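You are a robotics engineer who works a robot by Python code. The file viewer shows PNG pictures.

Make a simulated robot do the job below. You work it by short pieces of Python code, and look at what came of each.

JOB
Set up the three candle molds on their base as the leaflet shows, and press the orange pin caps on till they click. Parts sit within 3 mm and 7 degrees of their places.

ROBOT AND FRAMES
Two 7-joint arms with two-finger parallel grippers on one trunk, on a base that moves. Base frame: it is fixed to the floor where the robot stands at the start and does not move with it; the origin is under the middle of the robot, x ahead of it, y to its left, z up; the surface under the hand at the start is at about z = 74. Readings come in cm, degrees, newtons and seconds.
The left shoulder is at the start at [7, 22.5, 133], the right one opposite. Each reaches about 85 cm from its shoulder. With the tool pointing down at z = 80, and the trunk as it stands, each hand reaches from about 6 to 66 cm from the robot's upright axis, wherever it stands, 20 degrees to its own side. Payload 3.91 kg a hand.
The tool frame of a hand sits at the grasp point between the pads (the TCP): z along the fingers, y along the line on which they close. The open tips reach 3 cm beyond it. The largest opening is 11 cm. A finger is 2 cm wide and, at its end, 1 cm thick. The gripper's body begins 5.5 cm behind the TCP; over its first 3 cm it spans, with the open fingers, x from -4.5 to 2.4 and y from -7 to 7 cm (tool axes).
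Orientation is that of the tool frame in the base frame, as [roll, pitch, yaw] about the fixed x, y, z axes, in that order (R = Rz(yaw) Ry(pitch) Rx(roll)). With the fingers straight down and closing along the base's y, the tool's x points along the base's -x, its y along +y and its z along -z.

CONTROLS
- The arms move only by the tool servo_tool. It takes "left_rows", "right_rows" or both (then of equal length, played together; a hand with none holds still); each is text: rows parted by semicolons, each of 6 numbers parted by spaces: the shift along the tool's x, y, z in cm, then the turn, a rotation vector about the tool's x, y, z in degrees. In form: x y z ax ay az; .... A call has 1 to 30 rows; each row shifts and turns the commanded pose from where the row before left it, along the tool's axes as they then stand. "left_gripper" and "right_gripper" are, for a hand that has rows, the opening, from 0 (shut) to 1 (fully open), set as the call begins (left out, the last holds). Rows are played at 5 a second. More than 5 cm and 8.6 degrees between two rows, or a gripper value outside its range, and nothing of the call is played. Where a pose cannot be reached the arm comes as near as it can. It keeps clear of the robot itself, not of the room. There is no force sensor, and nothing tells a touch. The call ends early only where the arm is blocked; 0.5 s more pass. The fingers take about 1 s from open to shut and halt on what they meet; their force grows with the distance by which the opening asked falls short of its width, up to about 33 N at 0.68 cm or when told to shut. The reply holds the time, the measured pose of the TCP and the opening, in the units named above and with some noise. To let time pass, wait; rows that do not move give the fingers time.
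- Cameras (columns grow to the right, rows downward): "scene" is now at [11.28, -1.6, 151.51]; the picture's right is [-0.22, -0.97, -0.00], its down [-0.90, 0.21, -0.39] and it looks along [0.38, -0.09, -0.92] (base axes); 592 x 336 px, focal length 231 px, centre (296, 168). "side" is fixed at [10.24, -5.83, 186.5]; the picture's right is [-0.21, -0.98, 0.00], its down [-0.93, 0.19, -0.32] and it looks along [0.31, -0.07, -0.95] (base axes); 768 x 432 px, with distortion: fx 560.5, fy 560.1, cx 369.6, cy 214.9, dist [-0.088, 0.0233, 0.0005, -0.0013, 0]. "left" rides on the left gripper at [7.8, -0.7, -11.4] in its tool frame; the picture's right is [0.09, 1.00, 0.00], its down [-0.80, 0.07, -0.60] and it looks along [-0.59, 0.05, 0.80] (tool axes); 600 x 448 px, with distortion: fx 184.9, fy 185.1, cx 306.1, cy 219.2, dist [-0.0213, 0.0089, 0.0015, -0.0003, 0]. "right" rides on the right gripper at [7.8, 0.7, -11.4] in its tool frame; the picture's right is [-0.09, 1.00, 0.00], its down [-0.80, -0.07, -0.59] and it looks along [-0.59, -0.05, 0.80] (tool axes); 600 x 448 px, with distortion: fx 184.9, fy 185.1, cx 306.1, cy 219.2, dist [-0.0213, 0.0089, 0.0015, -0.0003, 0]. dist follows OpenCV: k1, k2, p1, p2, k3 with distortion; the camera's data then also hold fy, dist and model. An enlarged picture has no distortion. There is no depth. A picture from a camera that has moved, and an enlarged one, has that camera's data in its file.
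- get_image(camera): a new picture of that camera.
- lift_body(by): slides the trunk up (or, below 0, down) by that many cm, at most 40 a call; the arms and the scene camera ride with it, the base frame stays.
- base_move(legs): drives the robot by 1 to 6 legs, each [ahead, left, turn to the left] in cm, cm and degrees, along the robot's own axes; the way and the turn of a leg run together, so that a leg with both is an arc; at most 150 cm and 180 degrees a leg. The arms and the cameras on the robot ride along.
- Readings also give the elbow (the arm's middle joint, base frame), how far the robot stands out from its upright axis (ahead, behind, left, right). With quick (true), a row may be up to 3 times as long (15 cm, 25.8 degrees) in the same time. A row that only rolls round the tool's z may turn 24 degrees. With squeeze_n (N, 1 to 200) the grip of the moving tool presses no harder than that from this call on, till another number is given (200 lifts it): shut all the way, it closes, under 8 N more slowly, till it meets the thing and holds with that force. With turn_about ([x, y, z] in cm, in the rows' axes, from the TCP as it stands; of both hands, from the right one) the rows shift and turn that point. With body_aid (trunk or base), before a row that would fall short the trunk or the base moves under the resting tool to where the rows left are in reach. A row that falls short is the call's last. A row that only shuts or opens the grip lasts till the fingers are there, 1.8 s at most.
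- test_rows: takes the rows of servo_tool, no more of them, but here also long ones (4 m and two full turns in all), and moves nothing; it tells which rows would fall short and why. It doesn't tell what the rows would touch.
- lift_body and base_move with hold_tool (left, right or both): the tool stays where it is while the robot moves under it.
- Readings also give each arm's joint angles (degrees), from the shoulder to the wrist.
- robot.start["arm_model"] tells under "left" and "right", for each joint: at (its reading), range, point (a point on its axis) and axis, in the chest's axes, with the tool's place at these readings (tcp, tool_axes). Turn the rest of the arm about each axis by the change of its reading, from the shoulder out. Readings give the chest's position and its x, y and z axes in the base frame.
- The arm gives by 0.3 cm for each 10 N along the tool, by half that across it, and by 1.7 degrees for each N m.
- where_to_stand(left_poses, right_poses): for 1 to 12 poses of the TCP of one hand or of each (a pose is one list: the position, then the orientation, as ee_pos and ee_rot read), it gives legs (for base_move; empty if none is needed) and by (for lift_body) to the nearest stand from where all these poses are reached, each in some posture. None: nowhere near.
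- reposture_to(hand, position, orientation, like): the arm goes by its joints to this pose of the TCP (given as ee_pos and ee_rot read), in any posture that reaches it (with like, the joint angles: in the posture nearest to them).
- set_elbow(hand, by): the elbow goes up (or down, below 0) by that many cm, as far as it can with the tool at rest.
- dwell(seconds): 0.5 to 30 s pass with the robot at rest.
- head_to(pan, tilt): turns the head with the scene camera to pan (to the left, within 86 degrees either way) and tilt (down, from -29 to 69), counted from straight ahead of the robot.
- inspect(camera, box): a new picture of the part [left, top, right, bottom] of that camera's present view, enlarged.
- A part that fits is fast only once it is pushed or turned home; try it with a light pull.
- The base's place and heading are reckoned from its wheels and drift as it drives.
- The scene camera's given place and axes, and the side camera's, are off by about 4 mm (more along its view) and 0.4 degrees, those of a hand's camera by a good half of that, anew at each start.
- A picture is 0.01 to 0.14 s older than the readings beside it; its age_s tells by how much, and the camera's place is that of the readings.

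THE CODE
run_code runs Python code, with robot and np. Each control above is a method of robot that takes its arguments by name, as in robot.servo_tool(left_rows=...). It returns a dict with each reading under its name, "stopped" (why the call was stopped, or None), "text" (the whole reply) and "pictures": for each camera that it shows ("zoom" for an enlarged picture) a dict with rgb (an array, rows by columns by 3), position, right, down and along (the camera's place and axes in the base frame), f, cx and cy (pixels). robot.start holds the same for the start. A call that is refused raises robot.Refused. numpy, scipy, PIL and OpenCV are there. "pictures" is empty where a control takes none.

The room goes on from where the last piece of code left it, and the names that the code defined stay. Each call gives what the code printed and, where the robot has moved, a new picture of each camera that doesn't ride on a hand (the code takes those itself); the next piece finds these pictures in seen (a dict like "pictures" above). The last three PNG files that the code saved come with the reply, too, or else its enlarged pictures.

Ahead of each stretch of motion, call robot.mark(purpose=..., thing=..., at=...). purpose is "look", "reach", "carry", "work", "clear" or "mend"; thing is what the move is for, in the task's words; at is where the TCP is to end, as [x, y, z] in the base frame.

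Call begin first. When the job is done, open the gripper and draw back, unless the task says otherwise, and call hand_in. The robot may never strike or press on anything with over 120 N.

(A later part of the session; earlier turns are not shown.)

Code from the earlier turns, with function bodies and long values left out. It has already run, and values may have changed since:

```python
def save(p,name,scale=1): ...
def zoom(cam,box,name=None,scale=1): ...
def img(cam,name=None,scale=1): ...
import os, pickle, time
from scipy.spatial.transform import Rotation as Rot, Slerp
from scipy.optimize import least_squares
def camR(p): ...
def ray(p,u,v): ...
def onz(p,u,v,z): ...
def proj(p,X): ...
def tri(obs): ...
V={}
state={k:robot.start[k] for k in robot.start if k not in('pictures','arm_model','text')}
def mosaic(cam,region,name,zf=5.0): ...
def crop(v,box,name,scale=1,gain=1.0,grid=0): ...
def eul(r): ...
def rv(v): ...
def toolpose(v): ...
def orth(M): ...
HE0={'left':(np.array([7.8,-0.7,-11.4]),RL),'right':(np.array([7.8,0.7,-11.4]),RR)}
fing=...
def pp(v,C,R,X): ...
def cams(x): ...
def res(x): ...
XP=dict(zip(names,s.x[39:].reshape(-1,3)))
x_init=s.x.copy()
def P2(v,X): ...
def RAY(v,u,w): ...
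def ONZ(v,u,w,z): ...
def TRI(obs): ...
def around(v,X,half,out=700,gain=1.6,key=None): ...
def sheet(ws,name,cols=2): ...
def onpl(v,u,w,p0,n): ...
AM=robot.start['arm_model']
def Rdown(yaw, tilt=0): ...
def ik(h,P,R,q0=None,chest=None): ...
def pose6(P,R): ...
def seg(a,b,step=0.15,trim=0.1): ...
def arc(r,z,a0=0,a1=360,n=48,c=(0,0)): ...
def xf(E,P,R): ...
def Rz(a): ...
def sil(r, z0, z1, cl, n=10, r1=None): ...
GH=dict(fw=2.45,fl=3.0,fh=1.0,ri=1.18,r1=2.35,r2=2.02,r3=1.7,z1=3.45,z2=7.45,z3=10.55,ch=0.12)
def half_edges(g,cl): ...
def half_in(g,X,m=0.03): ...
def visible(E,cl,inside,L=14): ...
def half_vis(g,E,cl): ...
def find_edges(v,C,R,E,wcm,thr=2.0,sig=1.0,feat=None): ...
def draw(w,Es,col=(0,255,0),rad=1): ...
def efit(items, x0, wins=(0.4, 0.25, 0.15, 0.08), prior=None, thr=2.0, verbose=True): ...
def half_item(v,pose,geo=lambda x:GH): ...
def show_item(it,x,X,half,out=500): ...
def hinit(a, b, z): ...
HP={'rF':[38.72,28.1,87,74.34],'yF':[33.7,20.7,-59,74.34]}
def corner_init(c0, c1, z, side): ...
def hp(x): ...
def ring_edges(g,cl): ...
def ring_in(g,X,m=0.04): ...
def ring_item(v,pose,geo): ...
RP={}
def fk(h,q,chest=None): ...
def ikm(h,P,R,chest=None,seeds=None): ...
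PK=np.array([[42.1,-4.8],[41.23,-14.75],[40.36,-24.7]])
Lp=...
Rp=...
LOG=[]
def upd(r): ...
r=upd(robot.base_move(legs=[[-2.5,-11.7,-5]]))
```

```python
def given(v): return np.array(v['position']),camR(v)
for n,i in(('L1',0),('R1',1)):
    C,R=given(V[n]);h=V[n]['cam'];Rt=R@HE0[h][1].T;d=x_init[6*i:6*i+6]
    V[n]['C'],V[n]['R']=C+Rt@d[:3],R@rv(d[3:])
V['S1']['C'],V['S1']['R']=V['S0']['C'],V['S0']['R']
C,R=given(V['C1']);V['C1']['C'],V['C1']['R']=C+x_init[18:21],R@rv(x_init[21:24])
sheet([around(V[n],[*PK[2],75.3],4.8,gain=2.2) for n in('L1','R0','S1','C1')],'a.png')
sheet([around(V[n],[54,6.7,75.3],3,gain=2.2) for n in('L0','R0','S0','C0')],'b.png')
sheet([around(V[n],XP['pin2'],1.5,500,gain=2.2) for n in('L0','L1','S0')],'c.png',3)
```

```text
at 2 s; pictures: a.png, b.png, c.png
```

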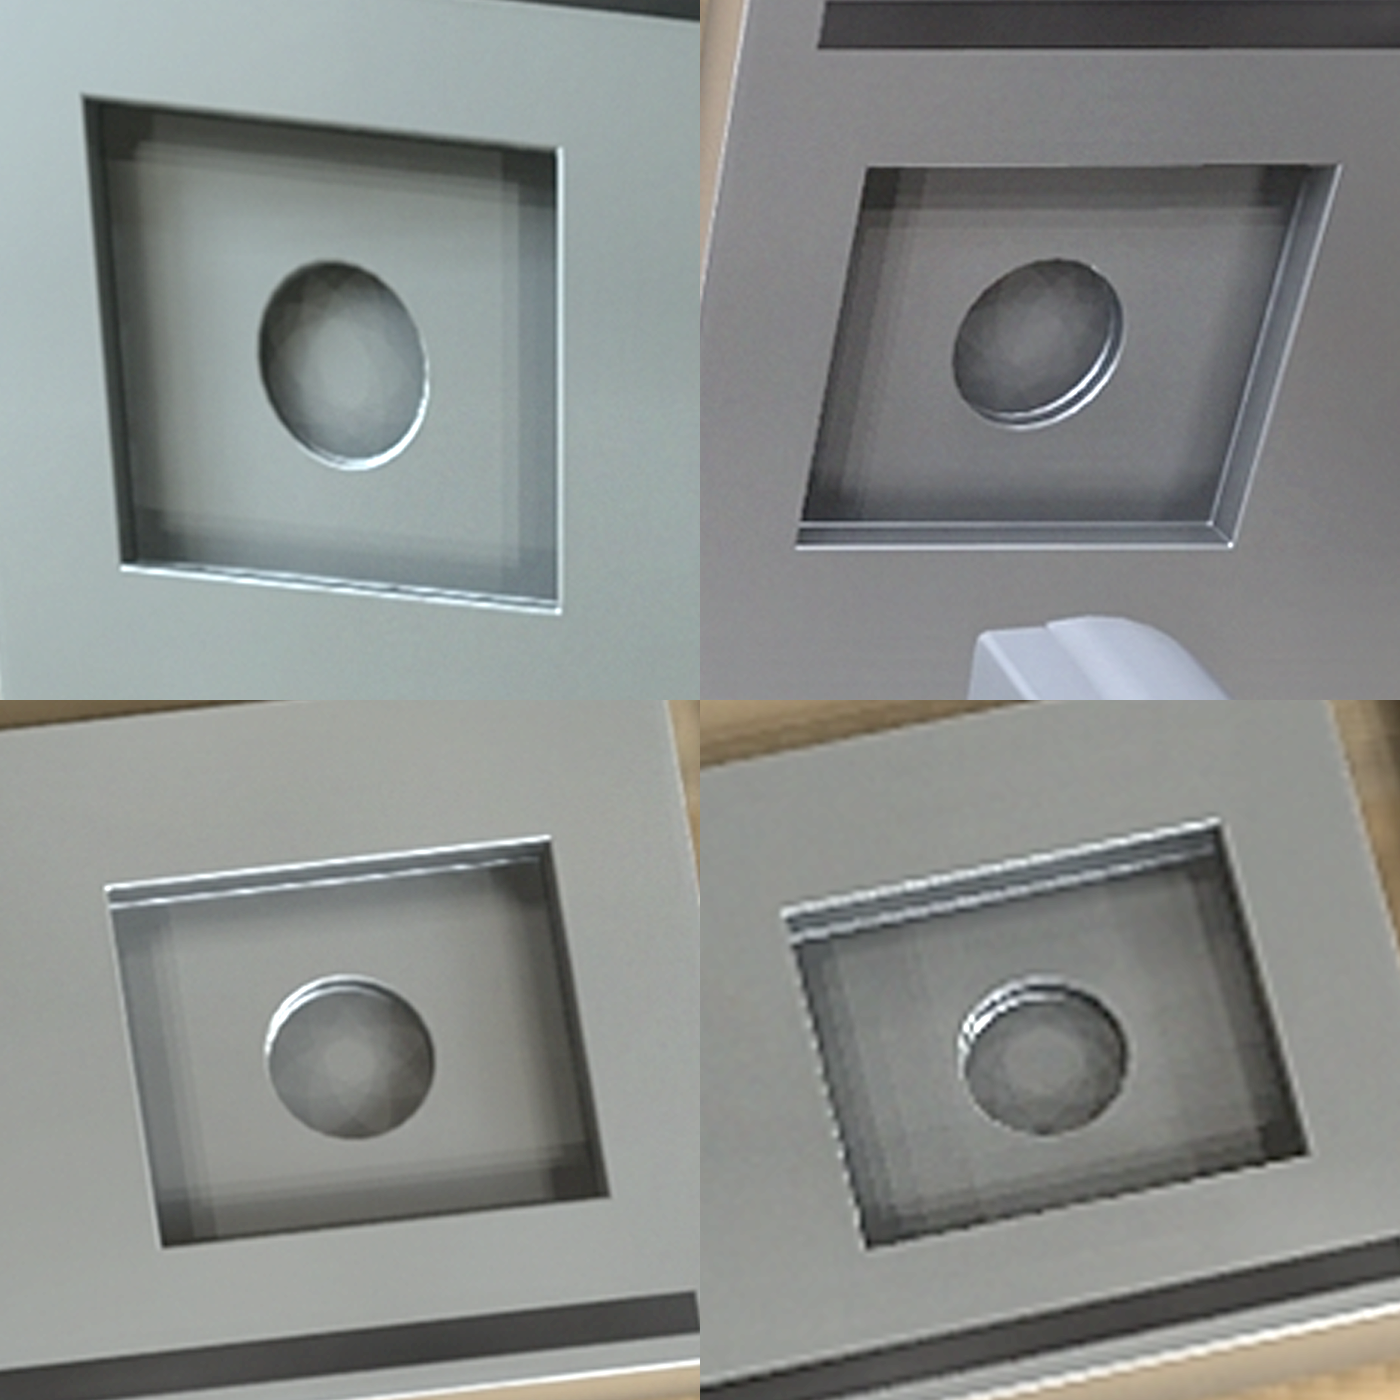

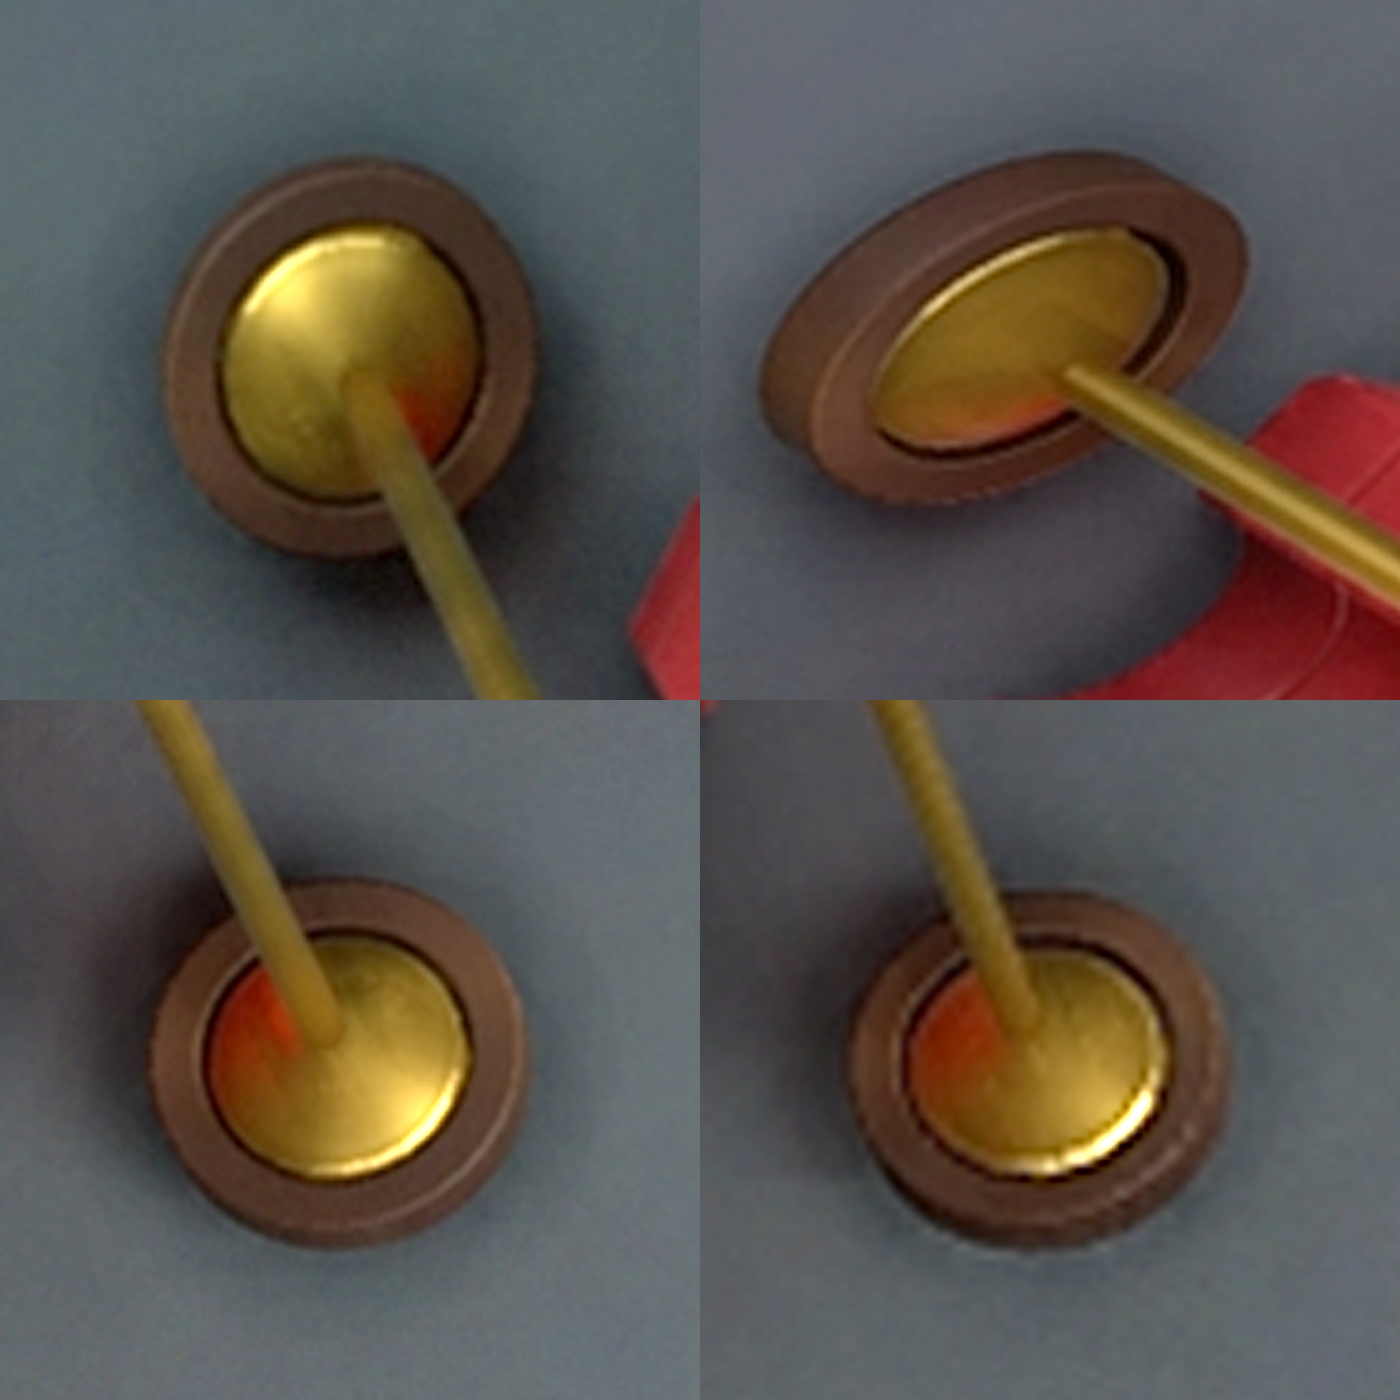

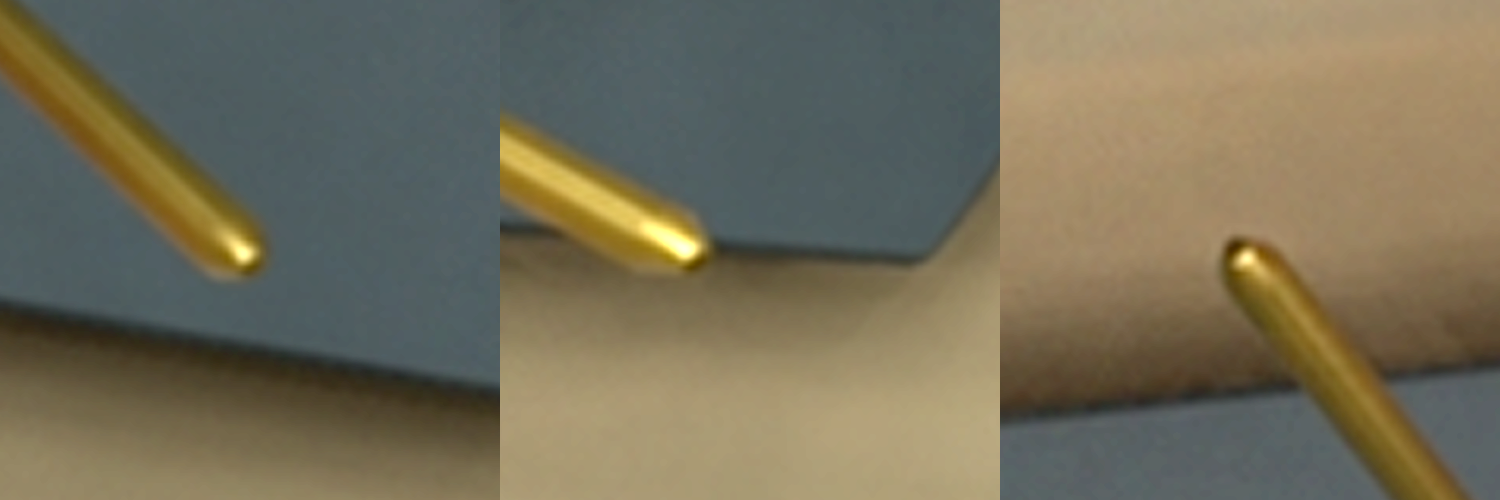

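```python
PR={}   # named parameter blocks
def solve(items,priors,free,wins=(0.25,0.15,0.08),iters=3,thr=2.0,verbose=True,cov=False):
    off={};n=0
    for k in free: PR[k]=np.array(PR[k],float);off[k]=n;n+=len(PR[k])
    def jac(f,deps,r0):
        cols=[];J=[]
        for k in deps:
            if k in off:
                for i in range(len(PR[k])):
                    o=PR[k][i];PR[k][i]=o+1e-4;J.append((f()-r0)/1e-4);PR[k][i]=o;cols.append(off[k]+i)
        return cols,np.array(J).T
    for w in wins:
        ms=[]
        for it in items:
            C,R,E,vis=it['fn'](True);q,nn,ok,sc=find_edges(it['v'],C,R,E,w,it.get('thr',thr),feat=it.get('feat'));ok&=vis
            ms.append((q[ok],nn[ok],ok,np.maximum(0.5,0.012*sc[ok])*it.get('sg',1),sc[ok]))
        for _ in range(iters):
            H=np.eye(n)*1e-3;b=np.zeros(n);st=[]
            for it,(q,nn,ok,sg,sc) in zip(items,ms):
                if ok.sum()<3: st.append((0,0));continue
                def f():
                    C,R,E=it['fn'](False)[:3];return ((pp(it['v'],C,R,E[ok,:3])-q)*nn).sum(1)/sg
                r=f();k=max(1,w/0.06);W=1/(1+(r/k)**2)*it.get('wt',0.25)
                st.append((int(ok.sum()),round(float(np.median(abs(r*sg/sc))*10),2)))
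                c,J=jac(f,it['deps'],r)
                if c: H[np.ix_(c,c)]+=J.T@(J*W[:,None]);b[c]+=J.T@(r*W)
            for deps,f in priors:
                g=lambda:np.atleast_1d(f()).astype(float);r=g();c,J=jac(g,deps,r)
                if c: H[np.ix_(c,c)]+=J.T@J;b[c]+=J.T@r
            d=-np.linalg.solve(H,b)
            for k in free: PR[k]=PR[k]+d[off[k]:off[k]+len(PR[k])]
    if verbose: print(' '.join(f"{it['name']}:{s[0]}/{s[1]}" for it,s in zip(items,st)))
    if cov:
        sd=np.sqrt(np.diag(np.linalg.inv(H)));return {k:sd[off[k]:off[k]+len(PR[k])] for k in free}
def cam(v):
    k='cam_'+v.get('same',v['name']);x=PR[k];return x[:3],V[v.get('same',v['name'])]['R0']@rv(x[3:])
def regcam(v):
    v['R0']=v['R'].copy();PR['cam_'+v['name']]=np.r_[v['C'],0,0,0]
def sync():
    for v in V.values():
        if 'cam_'+v.get('same',v['name']) in PR: v['C'],v['R']=cam(v);v['C']=v['C'].copy()
def item(v,name,pose,edges,inside,deps,L=14,**kw):
    def fn(full):
        C,R=cam(v);P,Ro=pose();cl=(C-P)@Ro;E=edges(cl);vis=None;Ew=xf(E,P,Ro)
        if full:
            vis=visible(E,cl,inside,L) if inside else np.ones(len(E),bool)
            if kw.get('mask'): vis&=kw['mask'](E,cl)
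            if v['cam'] in('left','right'): vis&=handvis(v,C,R,Ew)
            if kw.get('occ'): vis&=visible(Ew,C,kw['occ'],22)
        return C,R,Ew,vis
    return dict(v=v,name=v['name']+name,fn=fn,deps=['cam_'+v.get('same',v['name'])]+deps,pose=pose,**{k:kw[k] for k in kw if k in('thr','sg','wt','feat')})
def tool_from_cam(h,C,R):
    d=PR['he_'+h];Rt=R@(HE0[h][1]@rv(d[3:])).T;return C-Rt@(HE0[h][0]+d[:3]),Rt
def handvis(v,C,R,Ew):
    h=v['cam'];P,Rt=tool_from_cam(h,C,R);X=(Ew[:,:3]-P)@Rt;c=(C-P)@Rt;w=v['state'][h+'_grip_width']/2
    d=X-c;ok=np.ones(len(X),bool)
    for lo,hi in(([-1.1,w-.05,-6],[1.1,w+1.15,3.08]),([-1.1,-w-1.15,-6],[1.1,-w+.05,3.08]),([-1.15,w,-6],[1.15,w+1.7,0.9]),([-1.15,-w-1.7,-6],[1.15,-w,0.9]),([-4.5,-7,-14],[2.5,7,-5.3])):
        t0=(np.array(lo)-c)/(d+1e-12);t1=(np.array(hi)-c)/(d+1e-12);a=np.minimum(t0,t1).max(1);b=np.maximum(t0,t1).min(1)
        ok&=~((a<b)&(a<1)&(b>0))
    return ok
def rect(x0,x1,y0,y1,z,nx,ny): return np.vstack([seg([x0,y0,z],[x1,y0,z],nx),seg([x0,y1,z],[x1,y1,z],nx),seg([x0,y0,z],[x0,y1,z],ny),seg([x1,y0,z],[x1,y1,z],ny)])
# base: origin at middle pocket centre, top face; x to the back, y to the left
PR['gb']=np.array([5.0,15.0,-4.7,-4.1,14.05,2.55,3.05,10.0,0.8,1.15,0.0])
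def base_edges(cl):
    W,L,s0,s1,sl,a,b,sp,d,rs,ox=PR['gb']
    E=[rect(ox-W,ox+W,-L,L,0,20,50),rect(s0,s1,-sl,sl,0.01,3,50)]
    for i in(-1,0,1): E+=[rect(-a,a,i*sp-b,i*sp+b,0,16,18),arc(rs,-d,n=30,c=(0,i*sp))]
    return np.vstack(E)
def base_mask(E,cl):
    # keep only pocket and socket edges whose wall is hidden (clean steps)
    W,L,s0,s1,sl,a,b,sp,d,rs,ox=PR['gb'];m=np.ones(len(E),bool);n0=140+106
    X=E[n0:,:3];c=np.c_[np.zeros(len(X)),np.round(X[:,1]/sp)*sp];nrm=np.c_[-E[n0:,4],E[n0:,3]];nrm*=np.sign(((X[:,:2]-c)*nrm).sum(1))[:,None]
    dd=cl-X;m[n0:]=((dd[:,:2]*nrm).sum(1)/dd[:,2]>-0.02)|((X[:,2]>-.1)&((dd[:,:2]*nrm).sum(1)/dd[:,2]<-0.15))|((X[:,2]<-.1)&((dd[:,:2]*nrm).sum(1)/dd[:,2]<-0.3))
    return m
def base_in(X):
    W,L,s0,s1,sl,a,b,sp,d,rs,ox=PR['gb'];y=X[...,1]-np.clip(np.round(X[...,1]/sp),-1,1)*sp
    return (abs(X[...,0])<W-.03)&(abs(X[...,1])<L-.03)&(X[...,2]<-0.02)&(X[...,2]>-2)&~((abs(X[...,0])<a)&(abs(y)<b)&(X[...,2]>-d-.02))
def base_pose(): x=PR['base'];return x[:3].copy(),Rz(x[3])
PR['base']=np.array([41.23,-14.75,75.73,-4.95])
def base_it(v,**kw): return item(v,'base',base_pose,base_edges,base_in,['base','gb'],L=3,mask=base_mask,**kw)
PR['zs']=np.array([73.68,74.28])
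GK=list(GH);PR['gh']=np.array([2.5,3.0,1.0,1.15,2.35,2.0,1.65,3.5,7.5,10.5,0.15])
gh=lambda:dict(zip(GK,PR['gh']))
ZI={'yB':0,'b1':0,'w1':0}
for k in HP: PR[k]=np.array(HP[k][:3])
def stand(k): return lambda:(np.array([PR[k][0],PR[k][1],PR['zs'][ZI.get(k,1)]]),Rz(PR[k][2]) if len(PR[k])>2 else np.eye(3))
def half_it(v,k,pose=None,deps=None,**kw): return item(v,k,pose or stand(k),lambda cl:half_edges(gh(),cl),lambda X:half_in(gh(),X),(deps or [k,'zs'])+['gh'],mask=lambda E,cl:E[:,0]>-1e-6,**kw)
PR['gb_']=np.array([2.8,2.05,1.2,0.12]);PR['gw_']=np.array([2.45,1.7,1.2,0.12])
gr=lambda c:dict(zip(['ro','ri','h','cb'],PR['g'+c+'_']),c=0.1)
for k in RP: PR[k]=np.array(RP[k][:2])
def ring_it(v,k,pose=None,deps=None,**kw): return item(v,k,pose or stand(k),lambda cl:ring_edges(gr(k[0]),cl),lambda X:ring_in(gr(k[0]),X),(deps or [k,'zs'])+['g'+k[0]+'_'],L=6,**kw)
PR['gp']=np.array([0.18,13.9,1.6,1.13,0.6])
def pinh_edges(cl):
    r,L,ro,ri,h=PR['gp'];return np.vstack([sil(r,1.5,L-.7,cl,30),arc(ro,h,n=30),arc(ro,0,n=30)])
def pinh_mask(E,cl):
    s=(E[:,:2]*cl[:2]).sum(1);return (E[:,2]>1)|((E[:,2]>.2)&(s<0))|((E[:,2]<.2)&(s>0))
for i in'123': PR['p'+i]=XP['pin'+i][:2].copy()
def pinh_it(v,k,**kw): return item(v,k,stand(k),pinh_edges,None,[k,'zs','gp'],mask=pinh_mask,**kw)
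PR['he_left']=x_init[:6].copy();PR['he_right']=x_init[6:12].copy()
for n in V:
    if n!='S1': regcam(V[n])
V['S1']['same']='S0'
SEE={'L0':'rF yF rB yB tL w1 w2 p1 p2 p3','R0':'rB yB tF b1 b2 b3 w1 w2 w3 p1 p2','S0':'rF yF rB yB tL tF b1 b2 b3 w1 w3 p1 p2 p3','C0':'rF rB yB tL w1 w2 w3 p1 p2 p3','L1':'rF yF rB yB tL tF b1 b2 b3 w1 w2 w3 p1 p2 p3','R1':'yB b1 b2 b3 w3 w2 p1','S1':'w2','C1':'rB yB tL w1 w2 w3 p1 p2 p3'}
def obj_it(v,k,**kw): return half_it(v,k,**kw) if k in HP else ring_it(v,k,**kw) if k in RP else pinh_it(v,k,**kw)
def scene_items(n): return [base_it(V[n])]+[obj_it(V[n],k) for k in SEE[n].split()]
t0=time.time()
for n in('L1','R1','C1'):
    solve(scene_items(n),[],['cam_'+n],wins=(0.6,0.4,0.25,0.15));print(n,PR['cam_'+n][:3]-V[n]['C'],PR['cam_'+n][3:])
sync();print(time.time()-t0)
def show(its,X,half,out=700,gain=1.6,rad=1):
    v=dict(its[0]['v']);v['C'],v['R']=cam(v);w=around(v,X,half,out,gain)
    for it,col in zip(its,[(0,255,0),(255,0,255),(0,255,255),(255,255,255)]*9):
        C,R,E,vis=it['fn'](True);draw(w,E[vis],col,rad)
    return w
sheet([show(scene_items(n),[42,-14,75],22) for n in('L1','R1','C1','S0')],'a.png')
```

```text
L1base:354/0.18 L1rF:262/0.24 L1yF:247/0.27 L1rB:289/0.26 L1yB:301/0.19 L1tL:303/0.42 L1tF:171/0.18 L1b1:80/0.35 L1b2:62/0.59 L1b3:95/0.66 L1w1:169/0.44 L1w2:167/0.27 L1w3:166/0.32 L1p1:84/0.77 L1p2:87/0.77 L1p3:88/0.94
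L1 [-0.01  -0.075 -0.032] [0.177 0.225 0.231]
R1base:530/0.46 R1yB:295/0.22 R1b1:168/0.46 R1b2:164/0.42 R1b3:169/0.47 R1w3:161/0.48 R1w2:107/0.42 R1p1:47/0.8
R1 [-0.18  -0.215 -0.032] [-0.207  0.013  0.182]
C1base:489/0.4 C1rB:294/0.38 C1yB:238/0.29 C1tL:294/0.24 C1w1:169/0.39 C1w2:169/0.27 C1w3:167/0.31 C1p1:88/0.78 C1p2:88/0.43 C1p3:83/0.45
C1 [-0.655 -0.331 -0.56 ] [ 0.435 -0.287  0.272]
5.726050853729248
at 2 s; pictures: a.png
```

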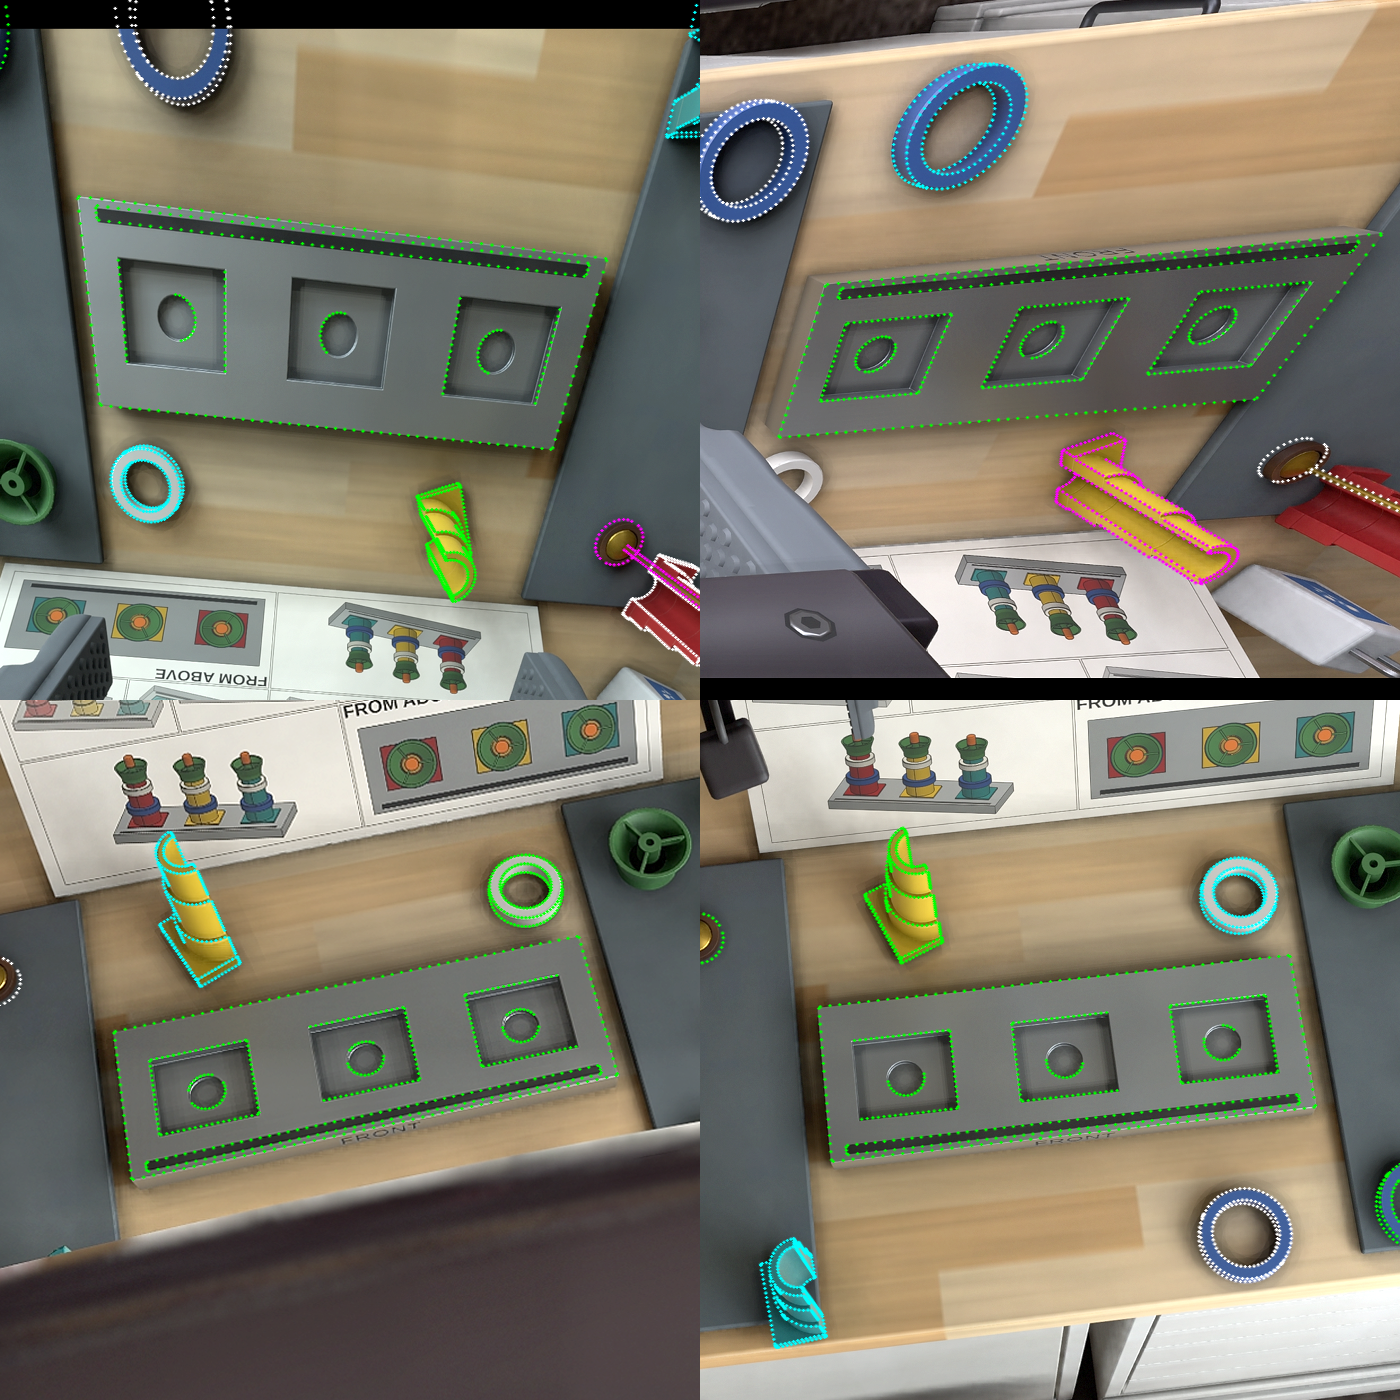

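```python
PR['odo']=np.zeros(3);PR['fg']=np.array([-0.06,0,0.03])
def rvec(R): return np.degrees(Rot.from_matrix(R).as_rotvec())
def hand_prior(n,sp=0.04,sr=0.06):
    v=V[n];h=v['cam'];Cg,Rg=given(v);Rt=Rg@HE0[h][1].T;Pt=Cg-Rt@HE0[h][0]
    def f():
        P,R=tool_from_cam(h,*cam(v));P0,R0_=Pt,Rt
        if n in('L0','R0'): o=PR['odo'];P0=Rz(o[2])@Pt+[o[0],o[1],0];R0_=Rz(o[2])@Rt
        return np.r_[(P-P0)/sp,rvec(R@R0_.T)/sr]
    return (['cam_'+n,'he_'+h,'odo'],f)
def fing_prior(n):
    v=V[n];h=v['cam']
    def f():
        w,zt,hw=PR['fg'];d=PR['he_'+h]
        tips=np.array([[1+w,-5.5-hw,3+zt],[-1-w,-5.5-hw,3+zt],[1+w,5.5+hw,3+zt],[-1-w,5.5+hw,3+zt]])
        return ((pp(v,HE0[h][0]+d[:3],HE0[h][1]@rv(d[3:]),tips)-fing[n])/1.5).ravel()
    return (['he_'+h,'fg'],f)
def pr(k,x0,s): x0=np.array(x0,float);return ([k],lambda:(PR[k]-x0)/np.array(s))
G0={k:PR[k].copy() for k in('gb','gh','gb_','gw_','gp')}
def he_priors(): return [pr('he_'+h,np.zeros(6),[.2,.2,.25,.25,.25,.25]) for h in('left','right')]+[fing_prior('L0'),fing_prior('R0'),pr('fg',[0,0,0],0.05)]
def gpri():
    return he_priors()+[pr('odo',[0,0,0],[.5,.5,.5]),pr('gb',G0['gb'],[.01,.003,.3,.3,.3,.1,.1,.003,.3,.1,.1]),pr('gh',G0['gh'],0.05),pr('gb_',G0['gb_'],0.05),pr('gw_',G0['gw_'],0.05),pr('gp',G0['gp'],[.05,.001,.1,.01,.2])]
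its=[it for n in SEE for it in scene_items(n)]
free=['cam_'+n for n in SEE if n!='S1']+['base','gb','gh','gb_','gw_','gp','zs','odo','fg','he_left','he_right']+list(HP)+list(RP)+['p1','p2','p3']
t0=time.time()
sd=solve(its,gpri()+[hand_prior(n) for n in('L0','L1','R0','R1')],free,wins=(0.25,0.15,0.1,0.07),cov=True);sync()
for k in free: print(k,PR[k],sd[k])
for n in('L0','L1','R0','R1'):print(n,hand_prior(n,1,1)[1]())
print(time.time()-t0)
```

```text
L0base:401/0.1 L0rF:288/0.14 L0yF:246/0.22 L0rB:287/0.16 L0yB:245/0.23 L0tL:304/0.14 L0w1:163/0.13 L0w2:162/0.16 L0p1:89/0.15 L0p2:89/0.16 L0p3:89/0.1 R0base:519/0.09 R0rB:290/0.22 R0yB:241/0.17 R0tF:178/0.09 R0b1:168/0.14 R0b2:153/0.16 R0b3:171/0.13 R0w1:167/0.17 R0w2:166/0.14 R0w3:167/0.11 R0p1:89/0.33 R0p2:77/0.09 S0base:468/0.04 S0rF:285/0.12 S0yF:246/0.1 S0rB:295/0.17 S0yB:245/0.17 S0tL:291/0.12 S0tF:214/0.12 S0b1:170/0.24 S0b2:169/0.16 S0b3:168/0.17 S0w1:167/0.1 S0w3:169/0.13 S0p1:88/0.08 S0p2:89/0.09 S0p3:89/0.11 C0base:488/0.09 C0rF:291/0.11 C0rB:296/0.24 C0yB:238/0.22 C0tL:291/0.16 C0w1:168/0.18 C0w2:167/0.16 C0w3:166/0.18 C0p1:89/0.08 C0p2:90/0.11 C0p3:90/0.13 L1base:354/0.08 L1rF:261/0.13 L1yF:237/0.15 L1rB:288/0.11 L1yB:301/0.13 L1tL:290/0.13 L1tF:167/0.14 L1b1:80/0.28 L1b2:61/0.23 L1b3:88/0.18 L1w1:168/0.12 L1w2:162/0.14 L1w3:164/0.15 L1p1:89/0.25 L1p2:86/0.16 L1p3:89/0.07 R1base:531/0.11 R1yB:295/0.17 R1b1:168/0.17 R1b2:162/0.15 R1b3:167/0.16 R1w3:166/0.16 R1w2:107/0.2 R1p1:57/0.12 S1base:468/0.04 S1w2:170/0.14 C1base:489/0.08 C1rB:292/0.25 C1yB:235/0.18 C1tL:293/0.16 C1w1:169/0.21 C1w2:168/0.16 C1w3:168/0.16 C1p1:90/0.16 C1p2:90/0.15 C1p3:90/0.1
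cam_L0 [ 43.454  -0.895 120.674   0.174   0.148  -0.018] [0.069 0.032 0.104 0.018 0.036 0.048]
cam_R0 [ 26.33  -39.15  114.964  -0.097  -0.026   0.021] [0.061 0.034 0.104 0.018 0.037 0.048]
cam_S0 [ 10.194  -5.989 186.24    0.071   0.018   0.013] [0.076 0.056 0.106 0.02  0.027 0.056]
cam_C0 [ 10.859  -1.33  150.126   0.207  -0.064   0.06 ] [0.081 0.052 0.107 0.035 0.031 0.055]
cam_L1 [ 40.13  -16.45  120.739   0.228   0.207   0.15 ] [0.062 0.031 0.104 0.014 0.036 0.048]
cam_R1 [ 19.779 -53.028 114.965  -0.187  -0.055   0.079] [0.063 0.036 0.105 0.026 0.037 0.048]
cam_C1 [  7.599 -14.038 150.088   0.214  -0.034   0.198] [0.081 0.055 0.108 0.04  0.033 0.055]
base [ 41.211 -14.758  75.837  -4.863] [0.062 0.031 0.105 0.059]
gb [ 4.974 15.001 -4.564 -3.973 13.996  2.549  3.058  9.998  0.81   1.129  0.046] [0.002 0.003 0.003 0.003 0.008 0.002 0.002 0.002 0.006 0.002 0.003]
gh [ 2.478  2.969  1.022  1.147  2.345  1.996  1.649  3.545  7.54  10.547  0.345] [0.002 0.003 0.007 0.001 0.002 0.002 0.002 0.008 0.007 0.006 0.006]
gb_ [2.806 2.045 1.22  0.147] [0.002 0.002 0.008 0.011]
gw_ [2.469 1.688 1.201 0.119] [0.002 0.002 0.007 0.008]
gp [ 0.188 13.9    1.586  1.13   0.595] [0.002 0.001 0.004 0.01  0.012]
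zs [73.75  74.527] [0.105 0.105]
odo [-0.046 -0.115  0.084] [0.05  0.055 0.052]
fg [-0.059 -0.003  0.028] [0.012 0.049 0.037]
he_left [-0.053 -0.038 -0.129  0.154  0.183  0.063] [0.055 0.02  0.104 0.043 0.051 0.055]
he_right [-0.281 -0.202  0.212 -0.073 -0.238 -0.095] [0.054 0.02  0.103 0.045 0.052 0.054]
rF [38.637 27.862 86.037] [0.086 0.034 0.118]
yF [ 33.691  20.43  -59.196] [0.081 0.033 0.118]
rB [57.363  9.413 73.772] [0.074 0.037 0.113]
yB [ 53.266  -8.029 106.97 ] [0.065 0.034 0.092]
tL [47.996 33.698  2.245] [0.091 0.036 0.088]
tF [29.878  2.782 90.633] [0.07  0.033 0.123]
b1 [ 28.365 -23.299] [0.06  0.033]
b2 [ 27.922 -34.286] [0.059 0.032]
b3 [ 29.566 -51.473] [0.062 0.032]
w1 [ 50.031 -28.138] [0.06  0.033]
w2 [ 42.032 -41.905] [0.06  0.031]
w3 [ 37.611 -51.357] [0.063 0.031]
p1 [54.12   6.742] [0.072 0.036]
p2 [55.046 17.714] [0.079 0.037]
p3 [55.98  28.688] [0.087 0.039]
L0 [ 0.024  0.023 -0.097 -0.033  0.008  0.042]
L1 [-0.03   0.028  0.049  0.057  0.007 -0.044]
R0 [-0.024 -0.023 -0.004  0.007  0.013 -0.018]
R1 [ 0.031 -0.027  0.051 -0.004 -0.015 -0.026]
30.450146198272705
at 2 s; pictures: none, as the robot has not moved
```

```python
from scipy.interpolate import CubicSpline, PchipInterpolator
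def reading(h): return np.array(state[h+'_ee_pos']),eul(state[h+'_ee_rot'])
EST={}
for h,n in(('left','L1'),('right','R1')): EST[h]=tool_from_cam(h,*cam(V[n]))
def ypr(R):
    e=Rot.from_matrix(R).as_euler('xyz',degrees=True);return np.array([e[0]%360,e[1],e[2]])
def plan(h,wps,vmax=3.6,wmax=7.8,acc=1.3,blend=3.0,vend=None,start=None,turn=None):
    """wps: [(P,R)...] corners are rounded by `blend` cm; returns list of poses (one per row)"""
    P0,R0_=start or EST[h];Ps=[np.array(P0,float)]+[np.array(w[0],float) for w in wps];Rs=[R0_]+[w[1] for w in wps]
    dense=[];S=[0]
    for i in range(len(wps)):
        a=rvec(Rs[i].T@Rs[i+1]);L=max(np.linalg.norm(Ps[i+1]-Ps[i]),np.linalg.norm(a)*vmax/wmax,1e-6);n=max(2,int(L/0.02))
        for t in np.arange(n)/n: dense.append((Ps[i]+(Ps[i+1]-Ps[i])*t,i,t))
        S.append(len(dense))
    dense.append((Ps[-1],len(wps)-1,1.0));D=np.array([d[0] for d in dense]);Q=np.array([d[1]+d[2] for d in dense]);D0=D.copy();Q0=Q.copy()
    for j,c in enumerate(S[1:-1]):
        b=blend[j] if hasattr(blend,'__len__') else blend
        m=int(min(b/0.02,(c-S[j])*(1 if j==0 else .5),(S[j+2]-c)*(1 if j==len(S)-3 else .5)))
        if m>1:
            t=np.linspace(0,1,2*m+1)[:,None];D[c-m:c+m+1]=(1-t)**2*D0[c-m]+2*t*(1-t)*D0[c]+t*t*D0[c+m]
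    sl=Slerp(np.arange(len(Rs)),Rot.from_matrix(np.array(Rs)));RR_=sl(np.clip(Q,0,len(wps)))
    ds=np.maximum(np.linalg.norm(np.diff(D,axis=0),axis=1),np.degrees((RR_[:-1].inv()*RR_[1:]).magnitude())*vmax/wmax)+1e-9;s=np.r_[0,np.cumsum(ds)];L=s[-1]
    sm=(s[1:]+s[:-1])/2;v=np.minimum(vmax,np.minimum(np.sqrt(2*acc*sm),np.sqrt(2*acc*(L-sm))))
    if vend: v=np.minimum(v,np.sqrt(vend[0]**2+2*acc*np.maximum(0,L-sm-vend[1])))
    T=np.r_[0,np.cumsum(ds/v)];n=max(1,int(np.ceil(T[-1])));idx=np.interp(np.arange(1,n+1)*T[-1]/n,T,np.arange(len(T)))
    out=[(np.array([np.interp(i,np.arange(len(D)),D[:,k]) for k in range(3)]),sl(np.clip(np.interp(i,np.arange(len(Q)),Q),0,len(wps))).as_matrix()) for i in idx]
    return out
def torows(h,poses,start=None):
    P,R=start or EST[h];rows=[]
    for p,r in poses: rows.append(np.r_[R.T@(p-P),rvec(R.T@r)]);P,R=p,r
    return rows
def txt(rows): return '; '.join(' '.join(f'{x:.4f}' for x in r) for r in rows)
def check(h,poses,start=None):
    t=robot.test_rows(**{h+'_rows':txt(torows(h,poses,start))})['text'];return t
def run(h,poses,grip=None,test=True,quiet=False,**kw):
    assert len(poses)<=30,len(poses)
    if test:
        t=check(h,poses)
        if 'every row is in reach' not in t: print('NOT RUN:',t);raise RuntimeError('reach')
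    a={h+'_rows':txt(torows(h,poses))}
    if grip is not None:a[h+'_gripper']=float(grip)
    r=upd(robot.servo_tool(**a,**kw));EST[h]=poses[-1];P,R=reading(h)
    if not quiet: print(f"t={state['time_s']} rows={len(poses)} {h} aim",EST[h][0],ypr(EST[h][1]),'read-aim',P-EST[h][0],rvec(R@EST[h][1].T),'w',state[h+'_grip_width'],'q',state[h+'_joint angles'],'trunk',state['chest position'][2])
    if r.get('stopped'): raise RuntimeError(r['stopped'])
    return r
def go(h,wps,grip=None,squeeze=None,**kw):
    k={'squeeze_n':squeeze} if squeeze else {}
    return run(h,plan(h,wps,**kw),grip,**k)
def grip(h,val,squeeze=None,n=1):
    k={'squeeze_n':squeeze} if squeeze else {}
    return run(h,[EST[h]]*n,val,test=False,**k)
def mark(p,thing,at): robot.mark(purpose=p,thing=thing,at=[round(float(x),2) for x in at])
print([TRI(o) for o in([(V['L0'],1003*2,439*2),(V['S0'],292/.55,188/.55),(V['C0'],301/.8,197/.8),(V['L1'],1172/.55,507/.55)],)])
print(EST['left'][0],ypr(EST['left'][1]))
tgt=np.r_[PR['p1'],93.0]
mark('reach','first pin',np.r_[PR['p1'],88.4])
go('left',[(tgt+[0,0,4],Rdown(155)),(tgt,Rdown(155))],grip=0.3,blend=4)
p=img('left','a.png',2)
```

```text
[(array([55.013, 17.656, 88.13 ]), [0.06, 0.07, 0.03, 0.02])]
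[ 47.871 -16.355 109.181] [179.827  -0.226 174.974]
t=5.4 rows=12 left aim [54.12   6.742 93.   ] [180.   0. 155.] read-aim [ 0.11   0.128 -0.05 ] [-0.  0.  0.] w 3.33 q [93.2, 31.5, -124.0, 75.0, -59.0, 10.5, 115.5] trunk 133.12
at 5 s; pictures: scene, side, a.png
```

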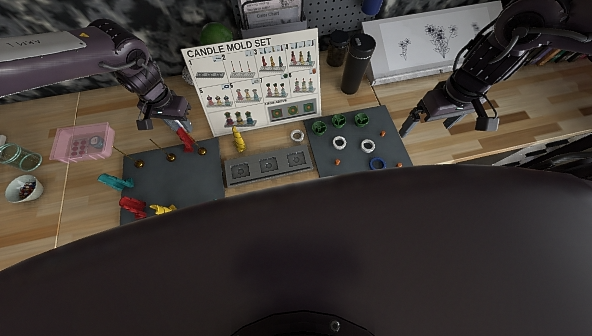

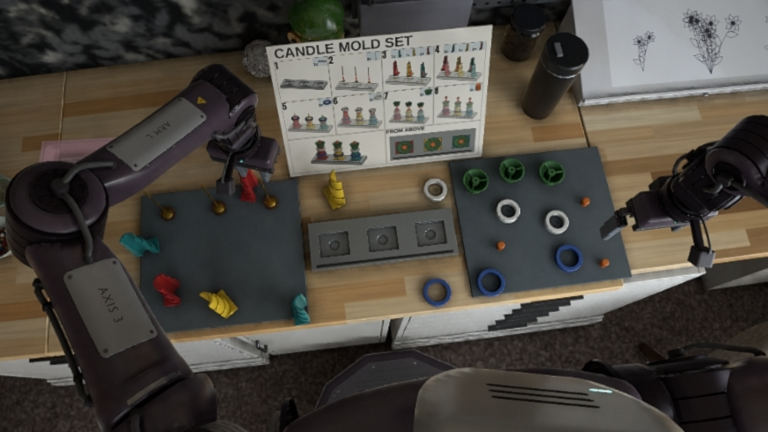

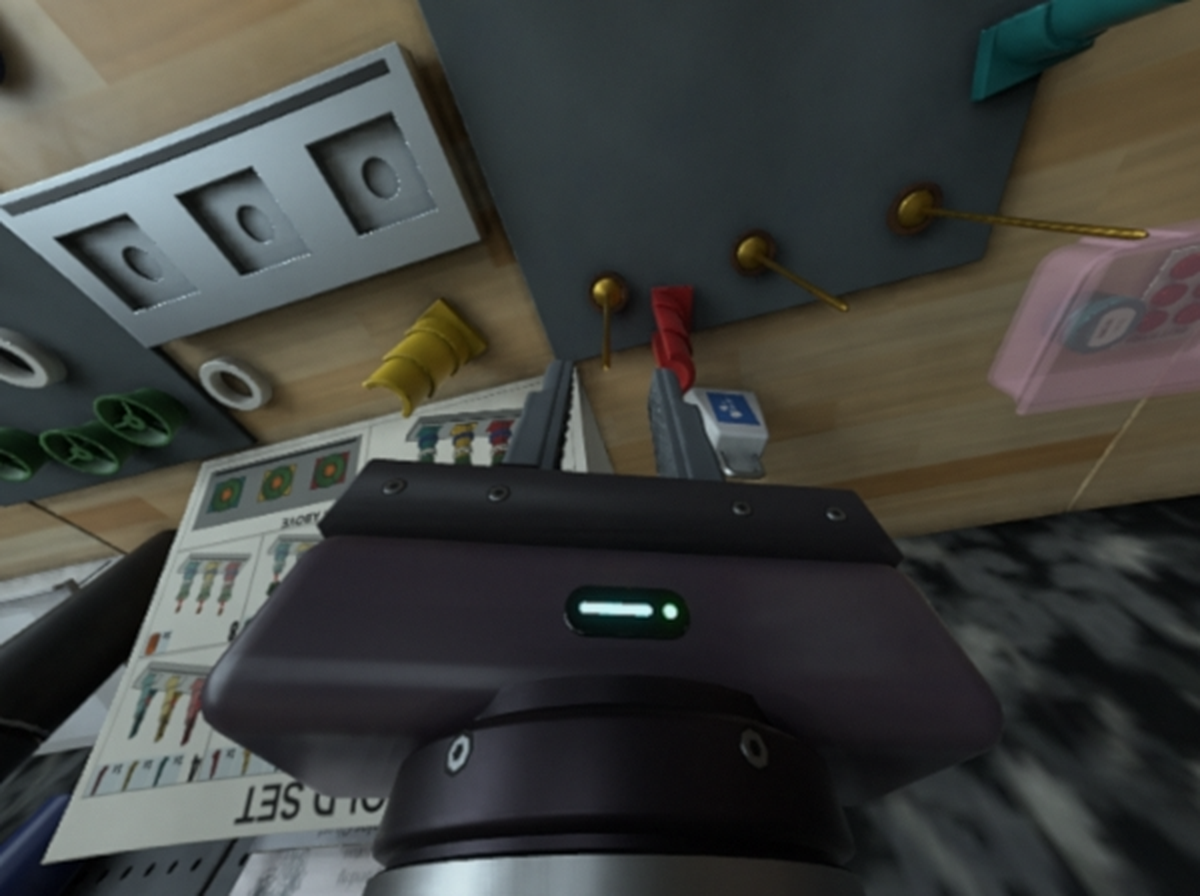

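```python
def look(h,name,region,zf=5):
    v=mosaic(h,region,name,zf);C,R=given(v);Rt=R@HE0[h][1].T;d=PR['he_'+h]
    v['C'],v['R']=C+Rt@d[:3],R@rv(d[3:]);regcam(v);v['aim']=EST[h];return v
def report(n):
    v=V[n];h=v['cam'];P,R=tool_from_cam(h,*cam(v));Pa,Ra=v['aim']
    print(n,'tool',P,ypr(R),'| vs aim',P-Pa,rvec(R@Ra.T),'| vs given',hand_prior(n,1,1)[1]());return P,R
v=look('left','L2',[0,10,600,250])
SEE['L2']='yB rB tL w1 p1 p2 p3'
solve(scene_items('L2'),[],['cam_L2'],wins=(0.4,0.25,0.15,0.08));sync();report('L2')
sheet([show(scene_items('L2'),[54,6.7,78],11,1000)],'a.png',1)
```

```text
L2base:526/0.14 L2yB:296/0.18 L2rB:247/0.21 L2tL:94/0.14 L2w1:162/0.22 L2p1:89/0.1 L2p2:89/0.11 L2p3:89/0.08
L2 tool [54.158  7.032 93.008] [180.012  -0.139 154.987] | vs aim [0.039 0.29  0.008] [ 0.048  0.131 -0.013] | vs given [-0.018  0.036  0.052  0.001  0.039 -0.006]
at 5 s; pictures: a.png
```

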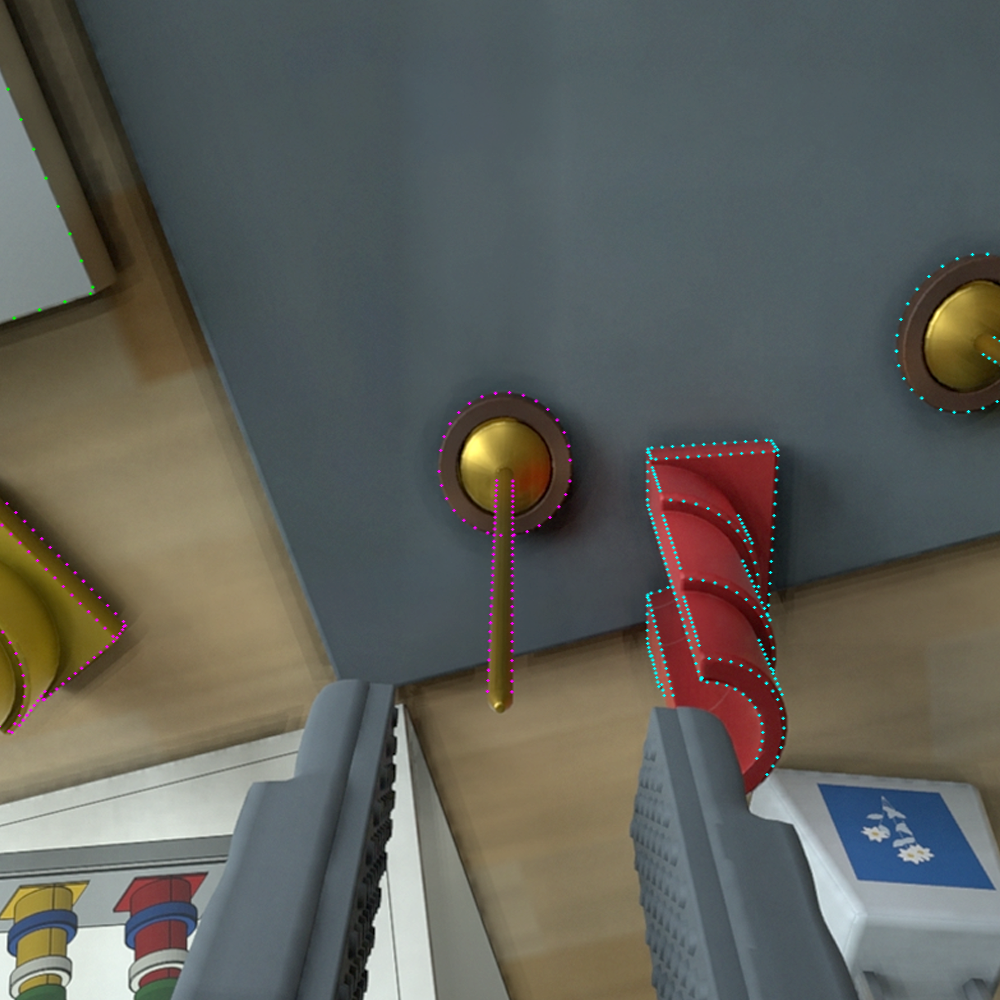

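```python
def gtool(h):
    p=img(h);C,R=given(p);Rt=R@HE0[h][1].T;P=C-Rt@HE0[h][0];return P,Rt
def track(h):
    P,R=gtool(h);print('  given-aim',P-EST[h][0],rvec(R@EST[h][1].T));return P,R
EST['left']=report('L2')
go('left',[(np.r_[PR['p1'],87.8],Rdown(155))]);track('left')
```

```text
L2 tool [54.158  7.032 93.008] [180.012  -0.139 154.987] | vs aim [0.039 0.29  0.008] [ 0.048  0.131 -0.013] | vs given [-0.018  0.036  0.052  0.001  0.039 -0.006]
t=6.7 rows=4 left aim [54.12   6.742 87.8  ] [180.   0. 155.] read-aim [-0.13  -0.022  0.09 ] [-0.078 -0.405  0.1  ] w 3.33 q [86.2, 28.7, -124.2, 68.9, -54.4, 8.7, 114.2] trunk 133.12
  given-aim [-0.128 -0.162 -0.013] [-0.12  -0.24  -0.031]
at 7 s; pictures: scene, side
```

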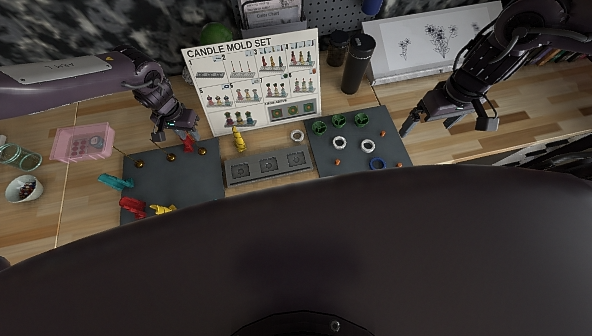

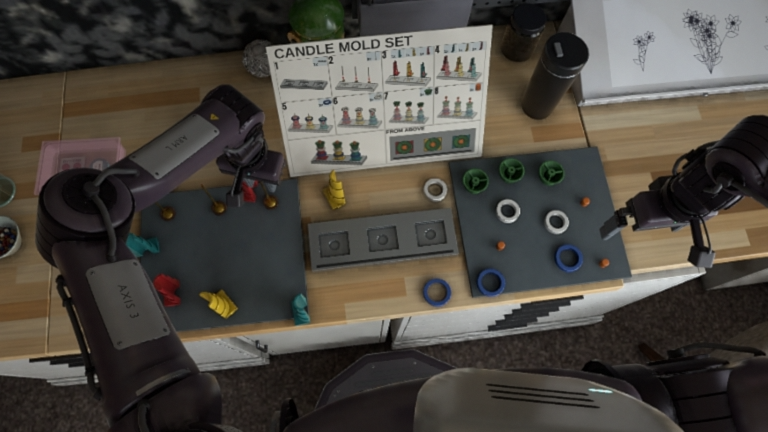

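```python
v=look('left','L3',[0,10,600,250])
SEE['L3']='yB rB w1 p1 p2 p3'
solve(scene_items('L3'),[],['cam_L3'],wins=(0.4,0.25,0.15,0.08));sync();P,R=report('L3')
print('pin in tool',R.T@(np.r_[PR['p1'],86]-P))
sheet([show(scene_items('L3'),[54,6.7,80],8,900)],'a.png',1)
for l in LOG[-3:]: print(l['text'])
```

```text
L3base:443/0.18 L3yB:255/0.15 L3rB:177/0.25 L3w1:156/0.25 L3p1:89/0.1 L3p2:89/0.09 L3p3:72/0.09
L3 tool [54.064  6.771 87.823] [179.948   0.277 155.019] | vs aim [-0.056  0.029  0.023] [-0.07  -0.273  0.019] | vs given [ 0.073  0.19   0.037  0.05  -0.033  0.051]
pin in tool [-0.054 -0.004  1.823]
time_s: 1.9
left_ee_pos: [47.99, -16.36, 109.16]
left_ee_rot: [179.8, -0.1, 175.0]
left_grip_width: 11.0
left_joint angles: [100.7, 8.4, -100.3, 77.3, -83.8, 12.2, 158.7]
left_elbow: [35.51, 10.17, 137.94]
right_ee_pos: [27.25, -54.1, 103.8]
right_ee_rot: [179.8, -0.1, 175.0]
right_grip_width: 11.0
right_joint angles: [0.0, 101.4, -12.3, 123.8, -73.4, 2.7, 123.0]
right_elbow: [1.63, -64.29, 138.39]
trunk travel left (down, up): [-82.5, 11.5]
robot x, y, heading: [-3.21, -11.7, -4.9]
stands out: [56.0, 26.5, 31.4, 59.7]
chest position: [-2.67, -12.05, 132.99]
chest axes: [[0.9963, -0.0861, -0.0034], [0.0861, 0.9963, 0.0029], [0.0032, -0.0031, 1.0]]
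head pan, tilt: [-12.9, 67.0]
time_s: 5.4
left_ee_pos: [54.23, 6.87, 92.95]
left_ee_rot: [-180.0, 0.0, 155.0]
left_grip_width: 3.33
left_joint angles: [93.2, 31.5, -124.0, 75.0, -59.0, 10.5, 115.5]
left_elbow: [33.33, 22.29, 133.72]
right_ee_pos: [27.33, -54.05, 103.83]
right_ee_rot: [179.9, -0.2, 175.0]
right_grip_width: 11.0
right_joint angles: [-0.2, 101.3, -12.6, 123.4, -73.1, 2.5, 122.6]
right_elbow: [1.45, -64.47, 138.55]
left joints allow a turn about the tool's z of: [300.0, -70.0]
trunk travel left (down, up): [-82.5, 11.5]
robot x, y, heading: [-3.21, -11.68, -4.9]
stands out: [60.6, 26.5, 44.7, 59.5]
chest position: [-2.44, -11.82, 133.12]
chest axes: [[0.9963, -0.0857, -0.0038], [0.0857, 0.9963, 0.0009], [0.0037, -0.0012, 1.0]]
head pan, tilt: [-12.9, 67.0]
time_s: 6.7
left_ee_pos: [53.99, 6.72, 87.89]
left_ee_rot: [179.9, 0.4, 155.1]
left_grip_width: 3.33
left_joint angles: [86.2, 28.7, -124.2, 68.9, -54.4, 8.7, 114.2]
left_elbow: [33.82, 21.01, 130.17]
right_ee_pos: [27.33, -54.04, 103.84]
right_ee_rot: [179.9, -0.1, 175.0]
right_grip_width: 11.0
right_joint angles: [-0.1, 101.3, -12.6, 123.5, -73.1, 2.5, 122.6]
right_elbow: [1.45, -64.47, 138.55]
left joints allow a turn about the tool's z of: [300.0, -70.0]
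trunk travel left (down, up): [-82.5, 11.5]
robot x, y, heading: [-3.21, -11.68, -4.9]
stands out: [60.4, 26.5, 43.4, 59.5]
chest position: [-2.44, -11.82, 133.12]
chest axes: [[0.9963, -0.0857, -0.0037], [0.0857, 0.9963, 0.0009], [0.0036, -0.0012, 1.0]]
head pan, tilt: [-12.9, 67.0]
at 7 s; pictures: a.png
```

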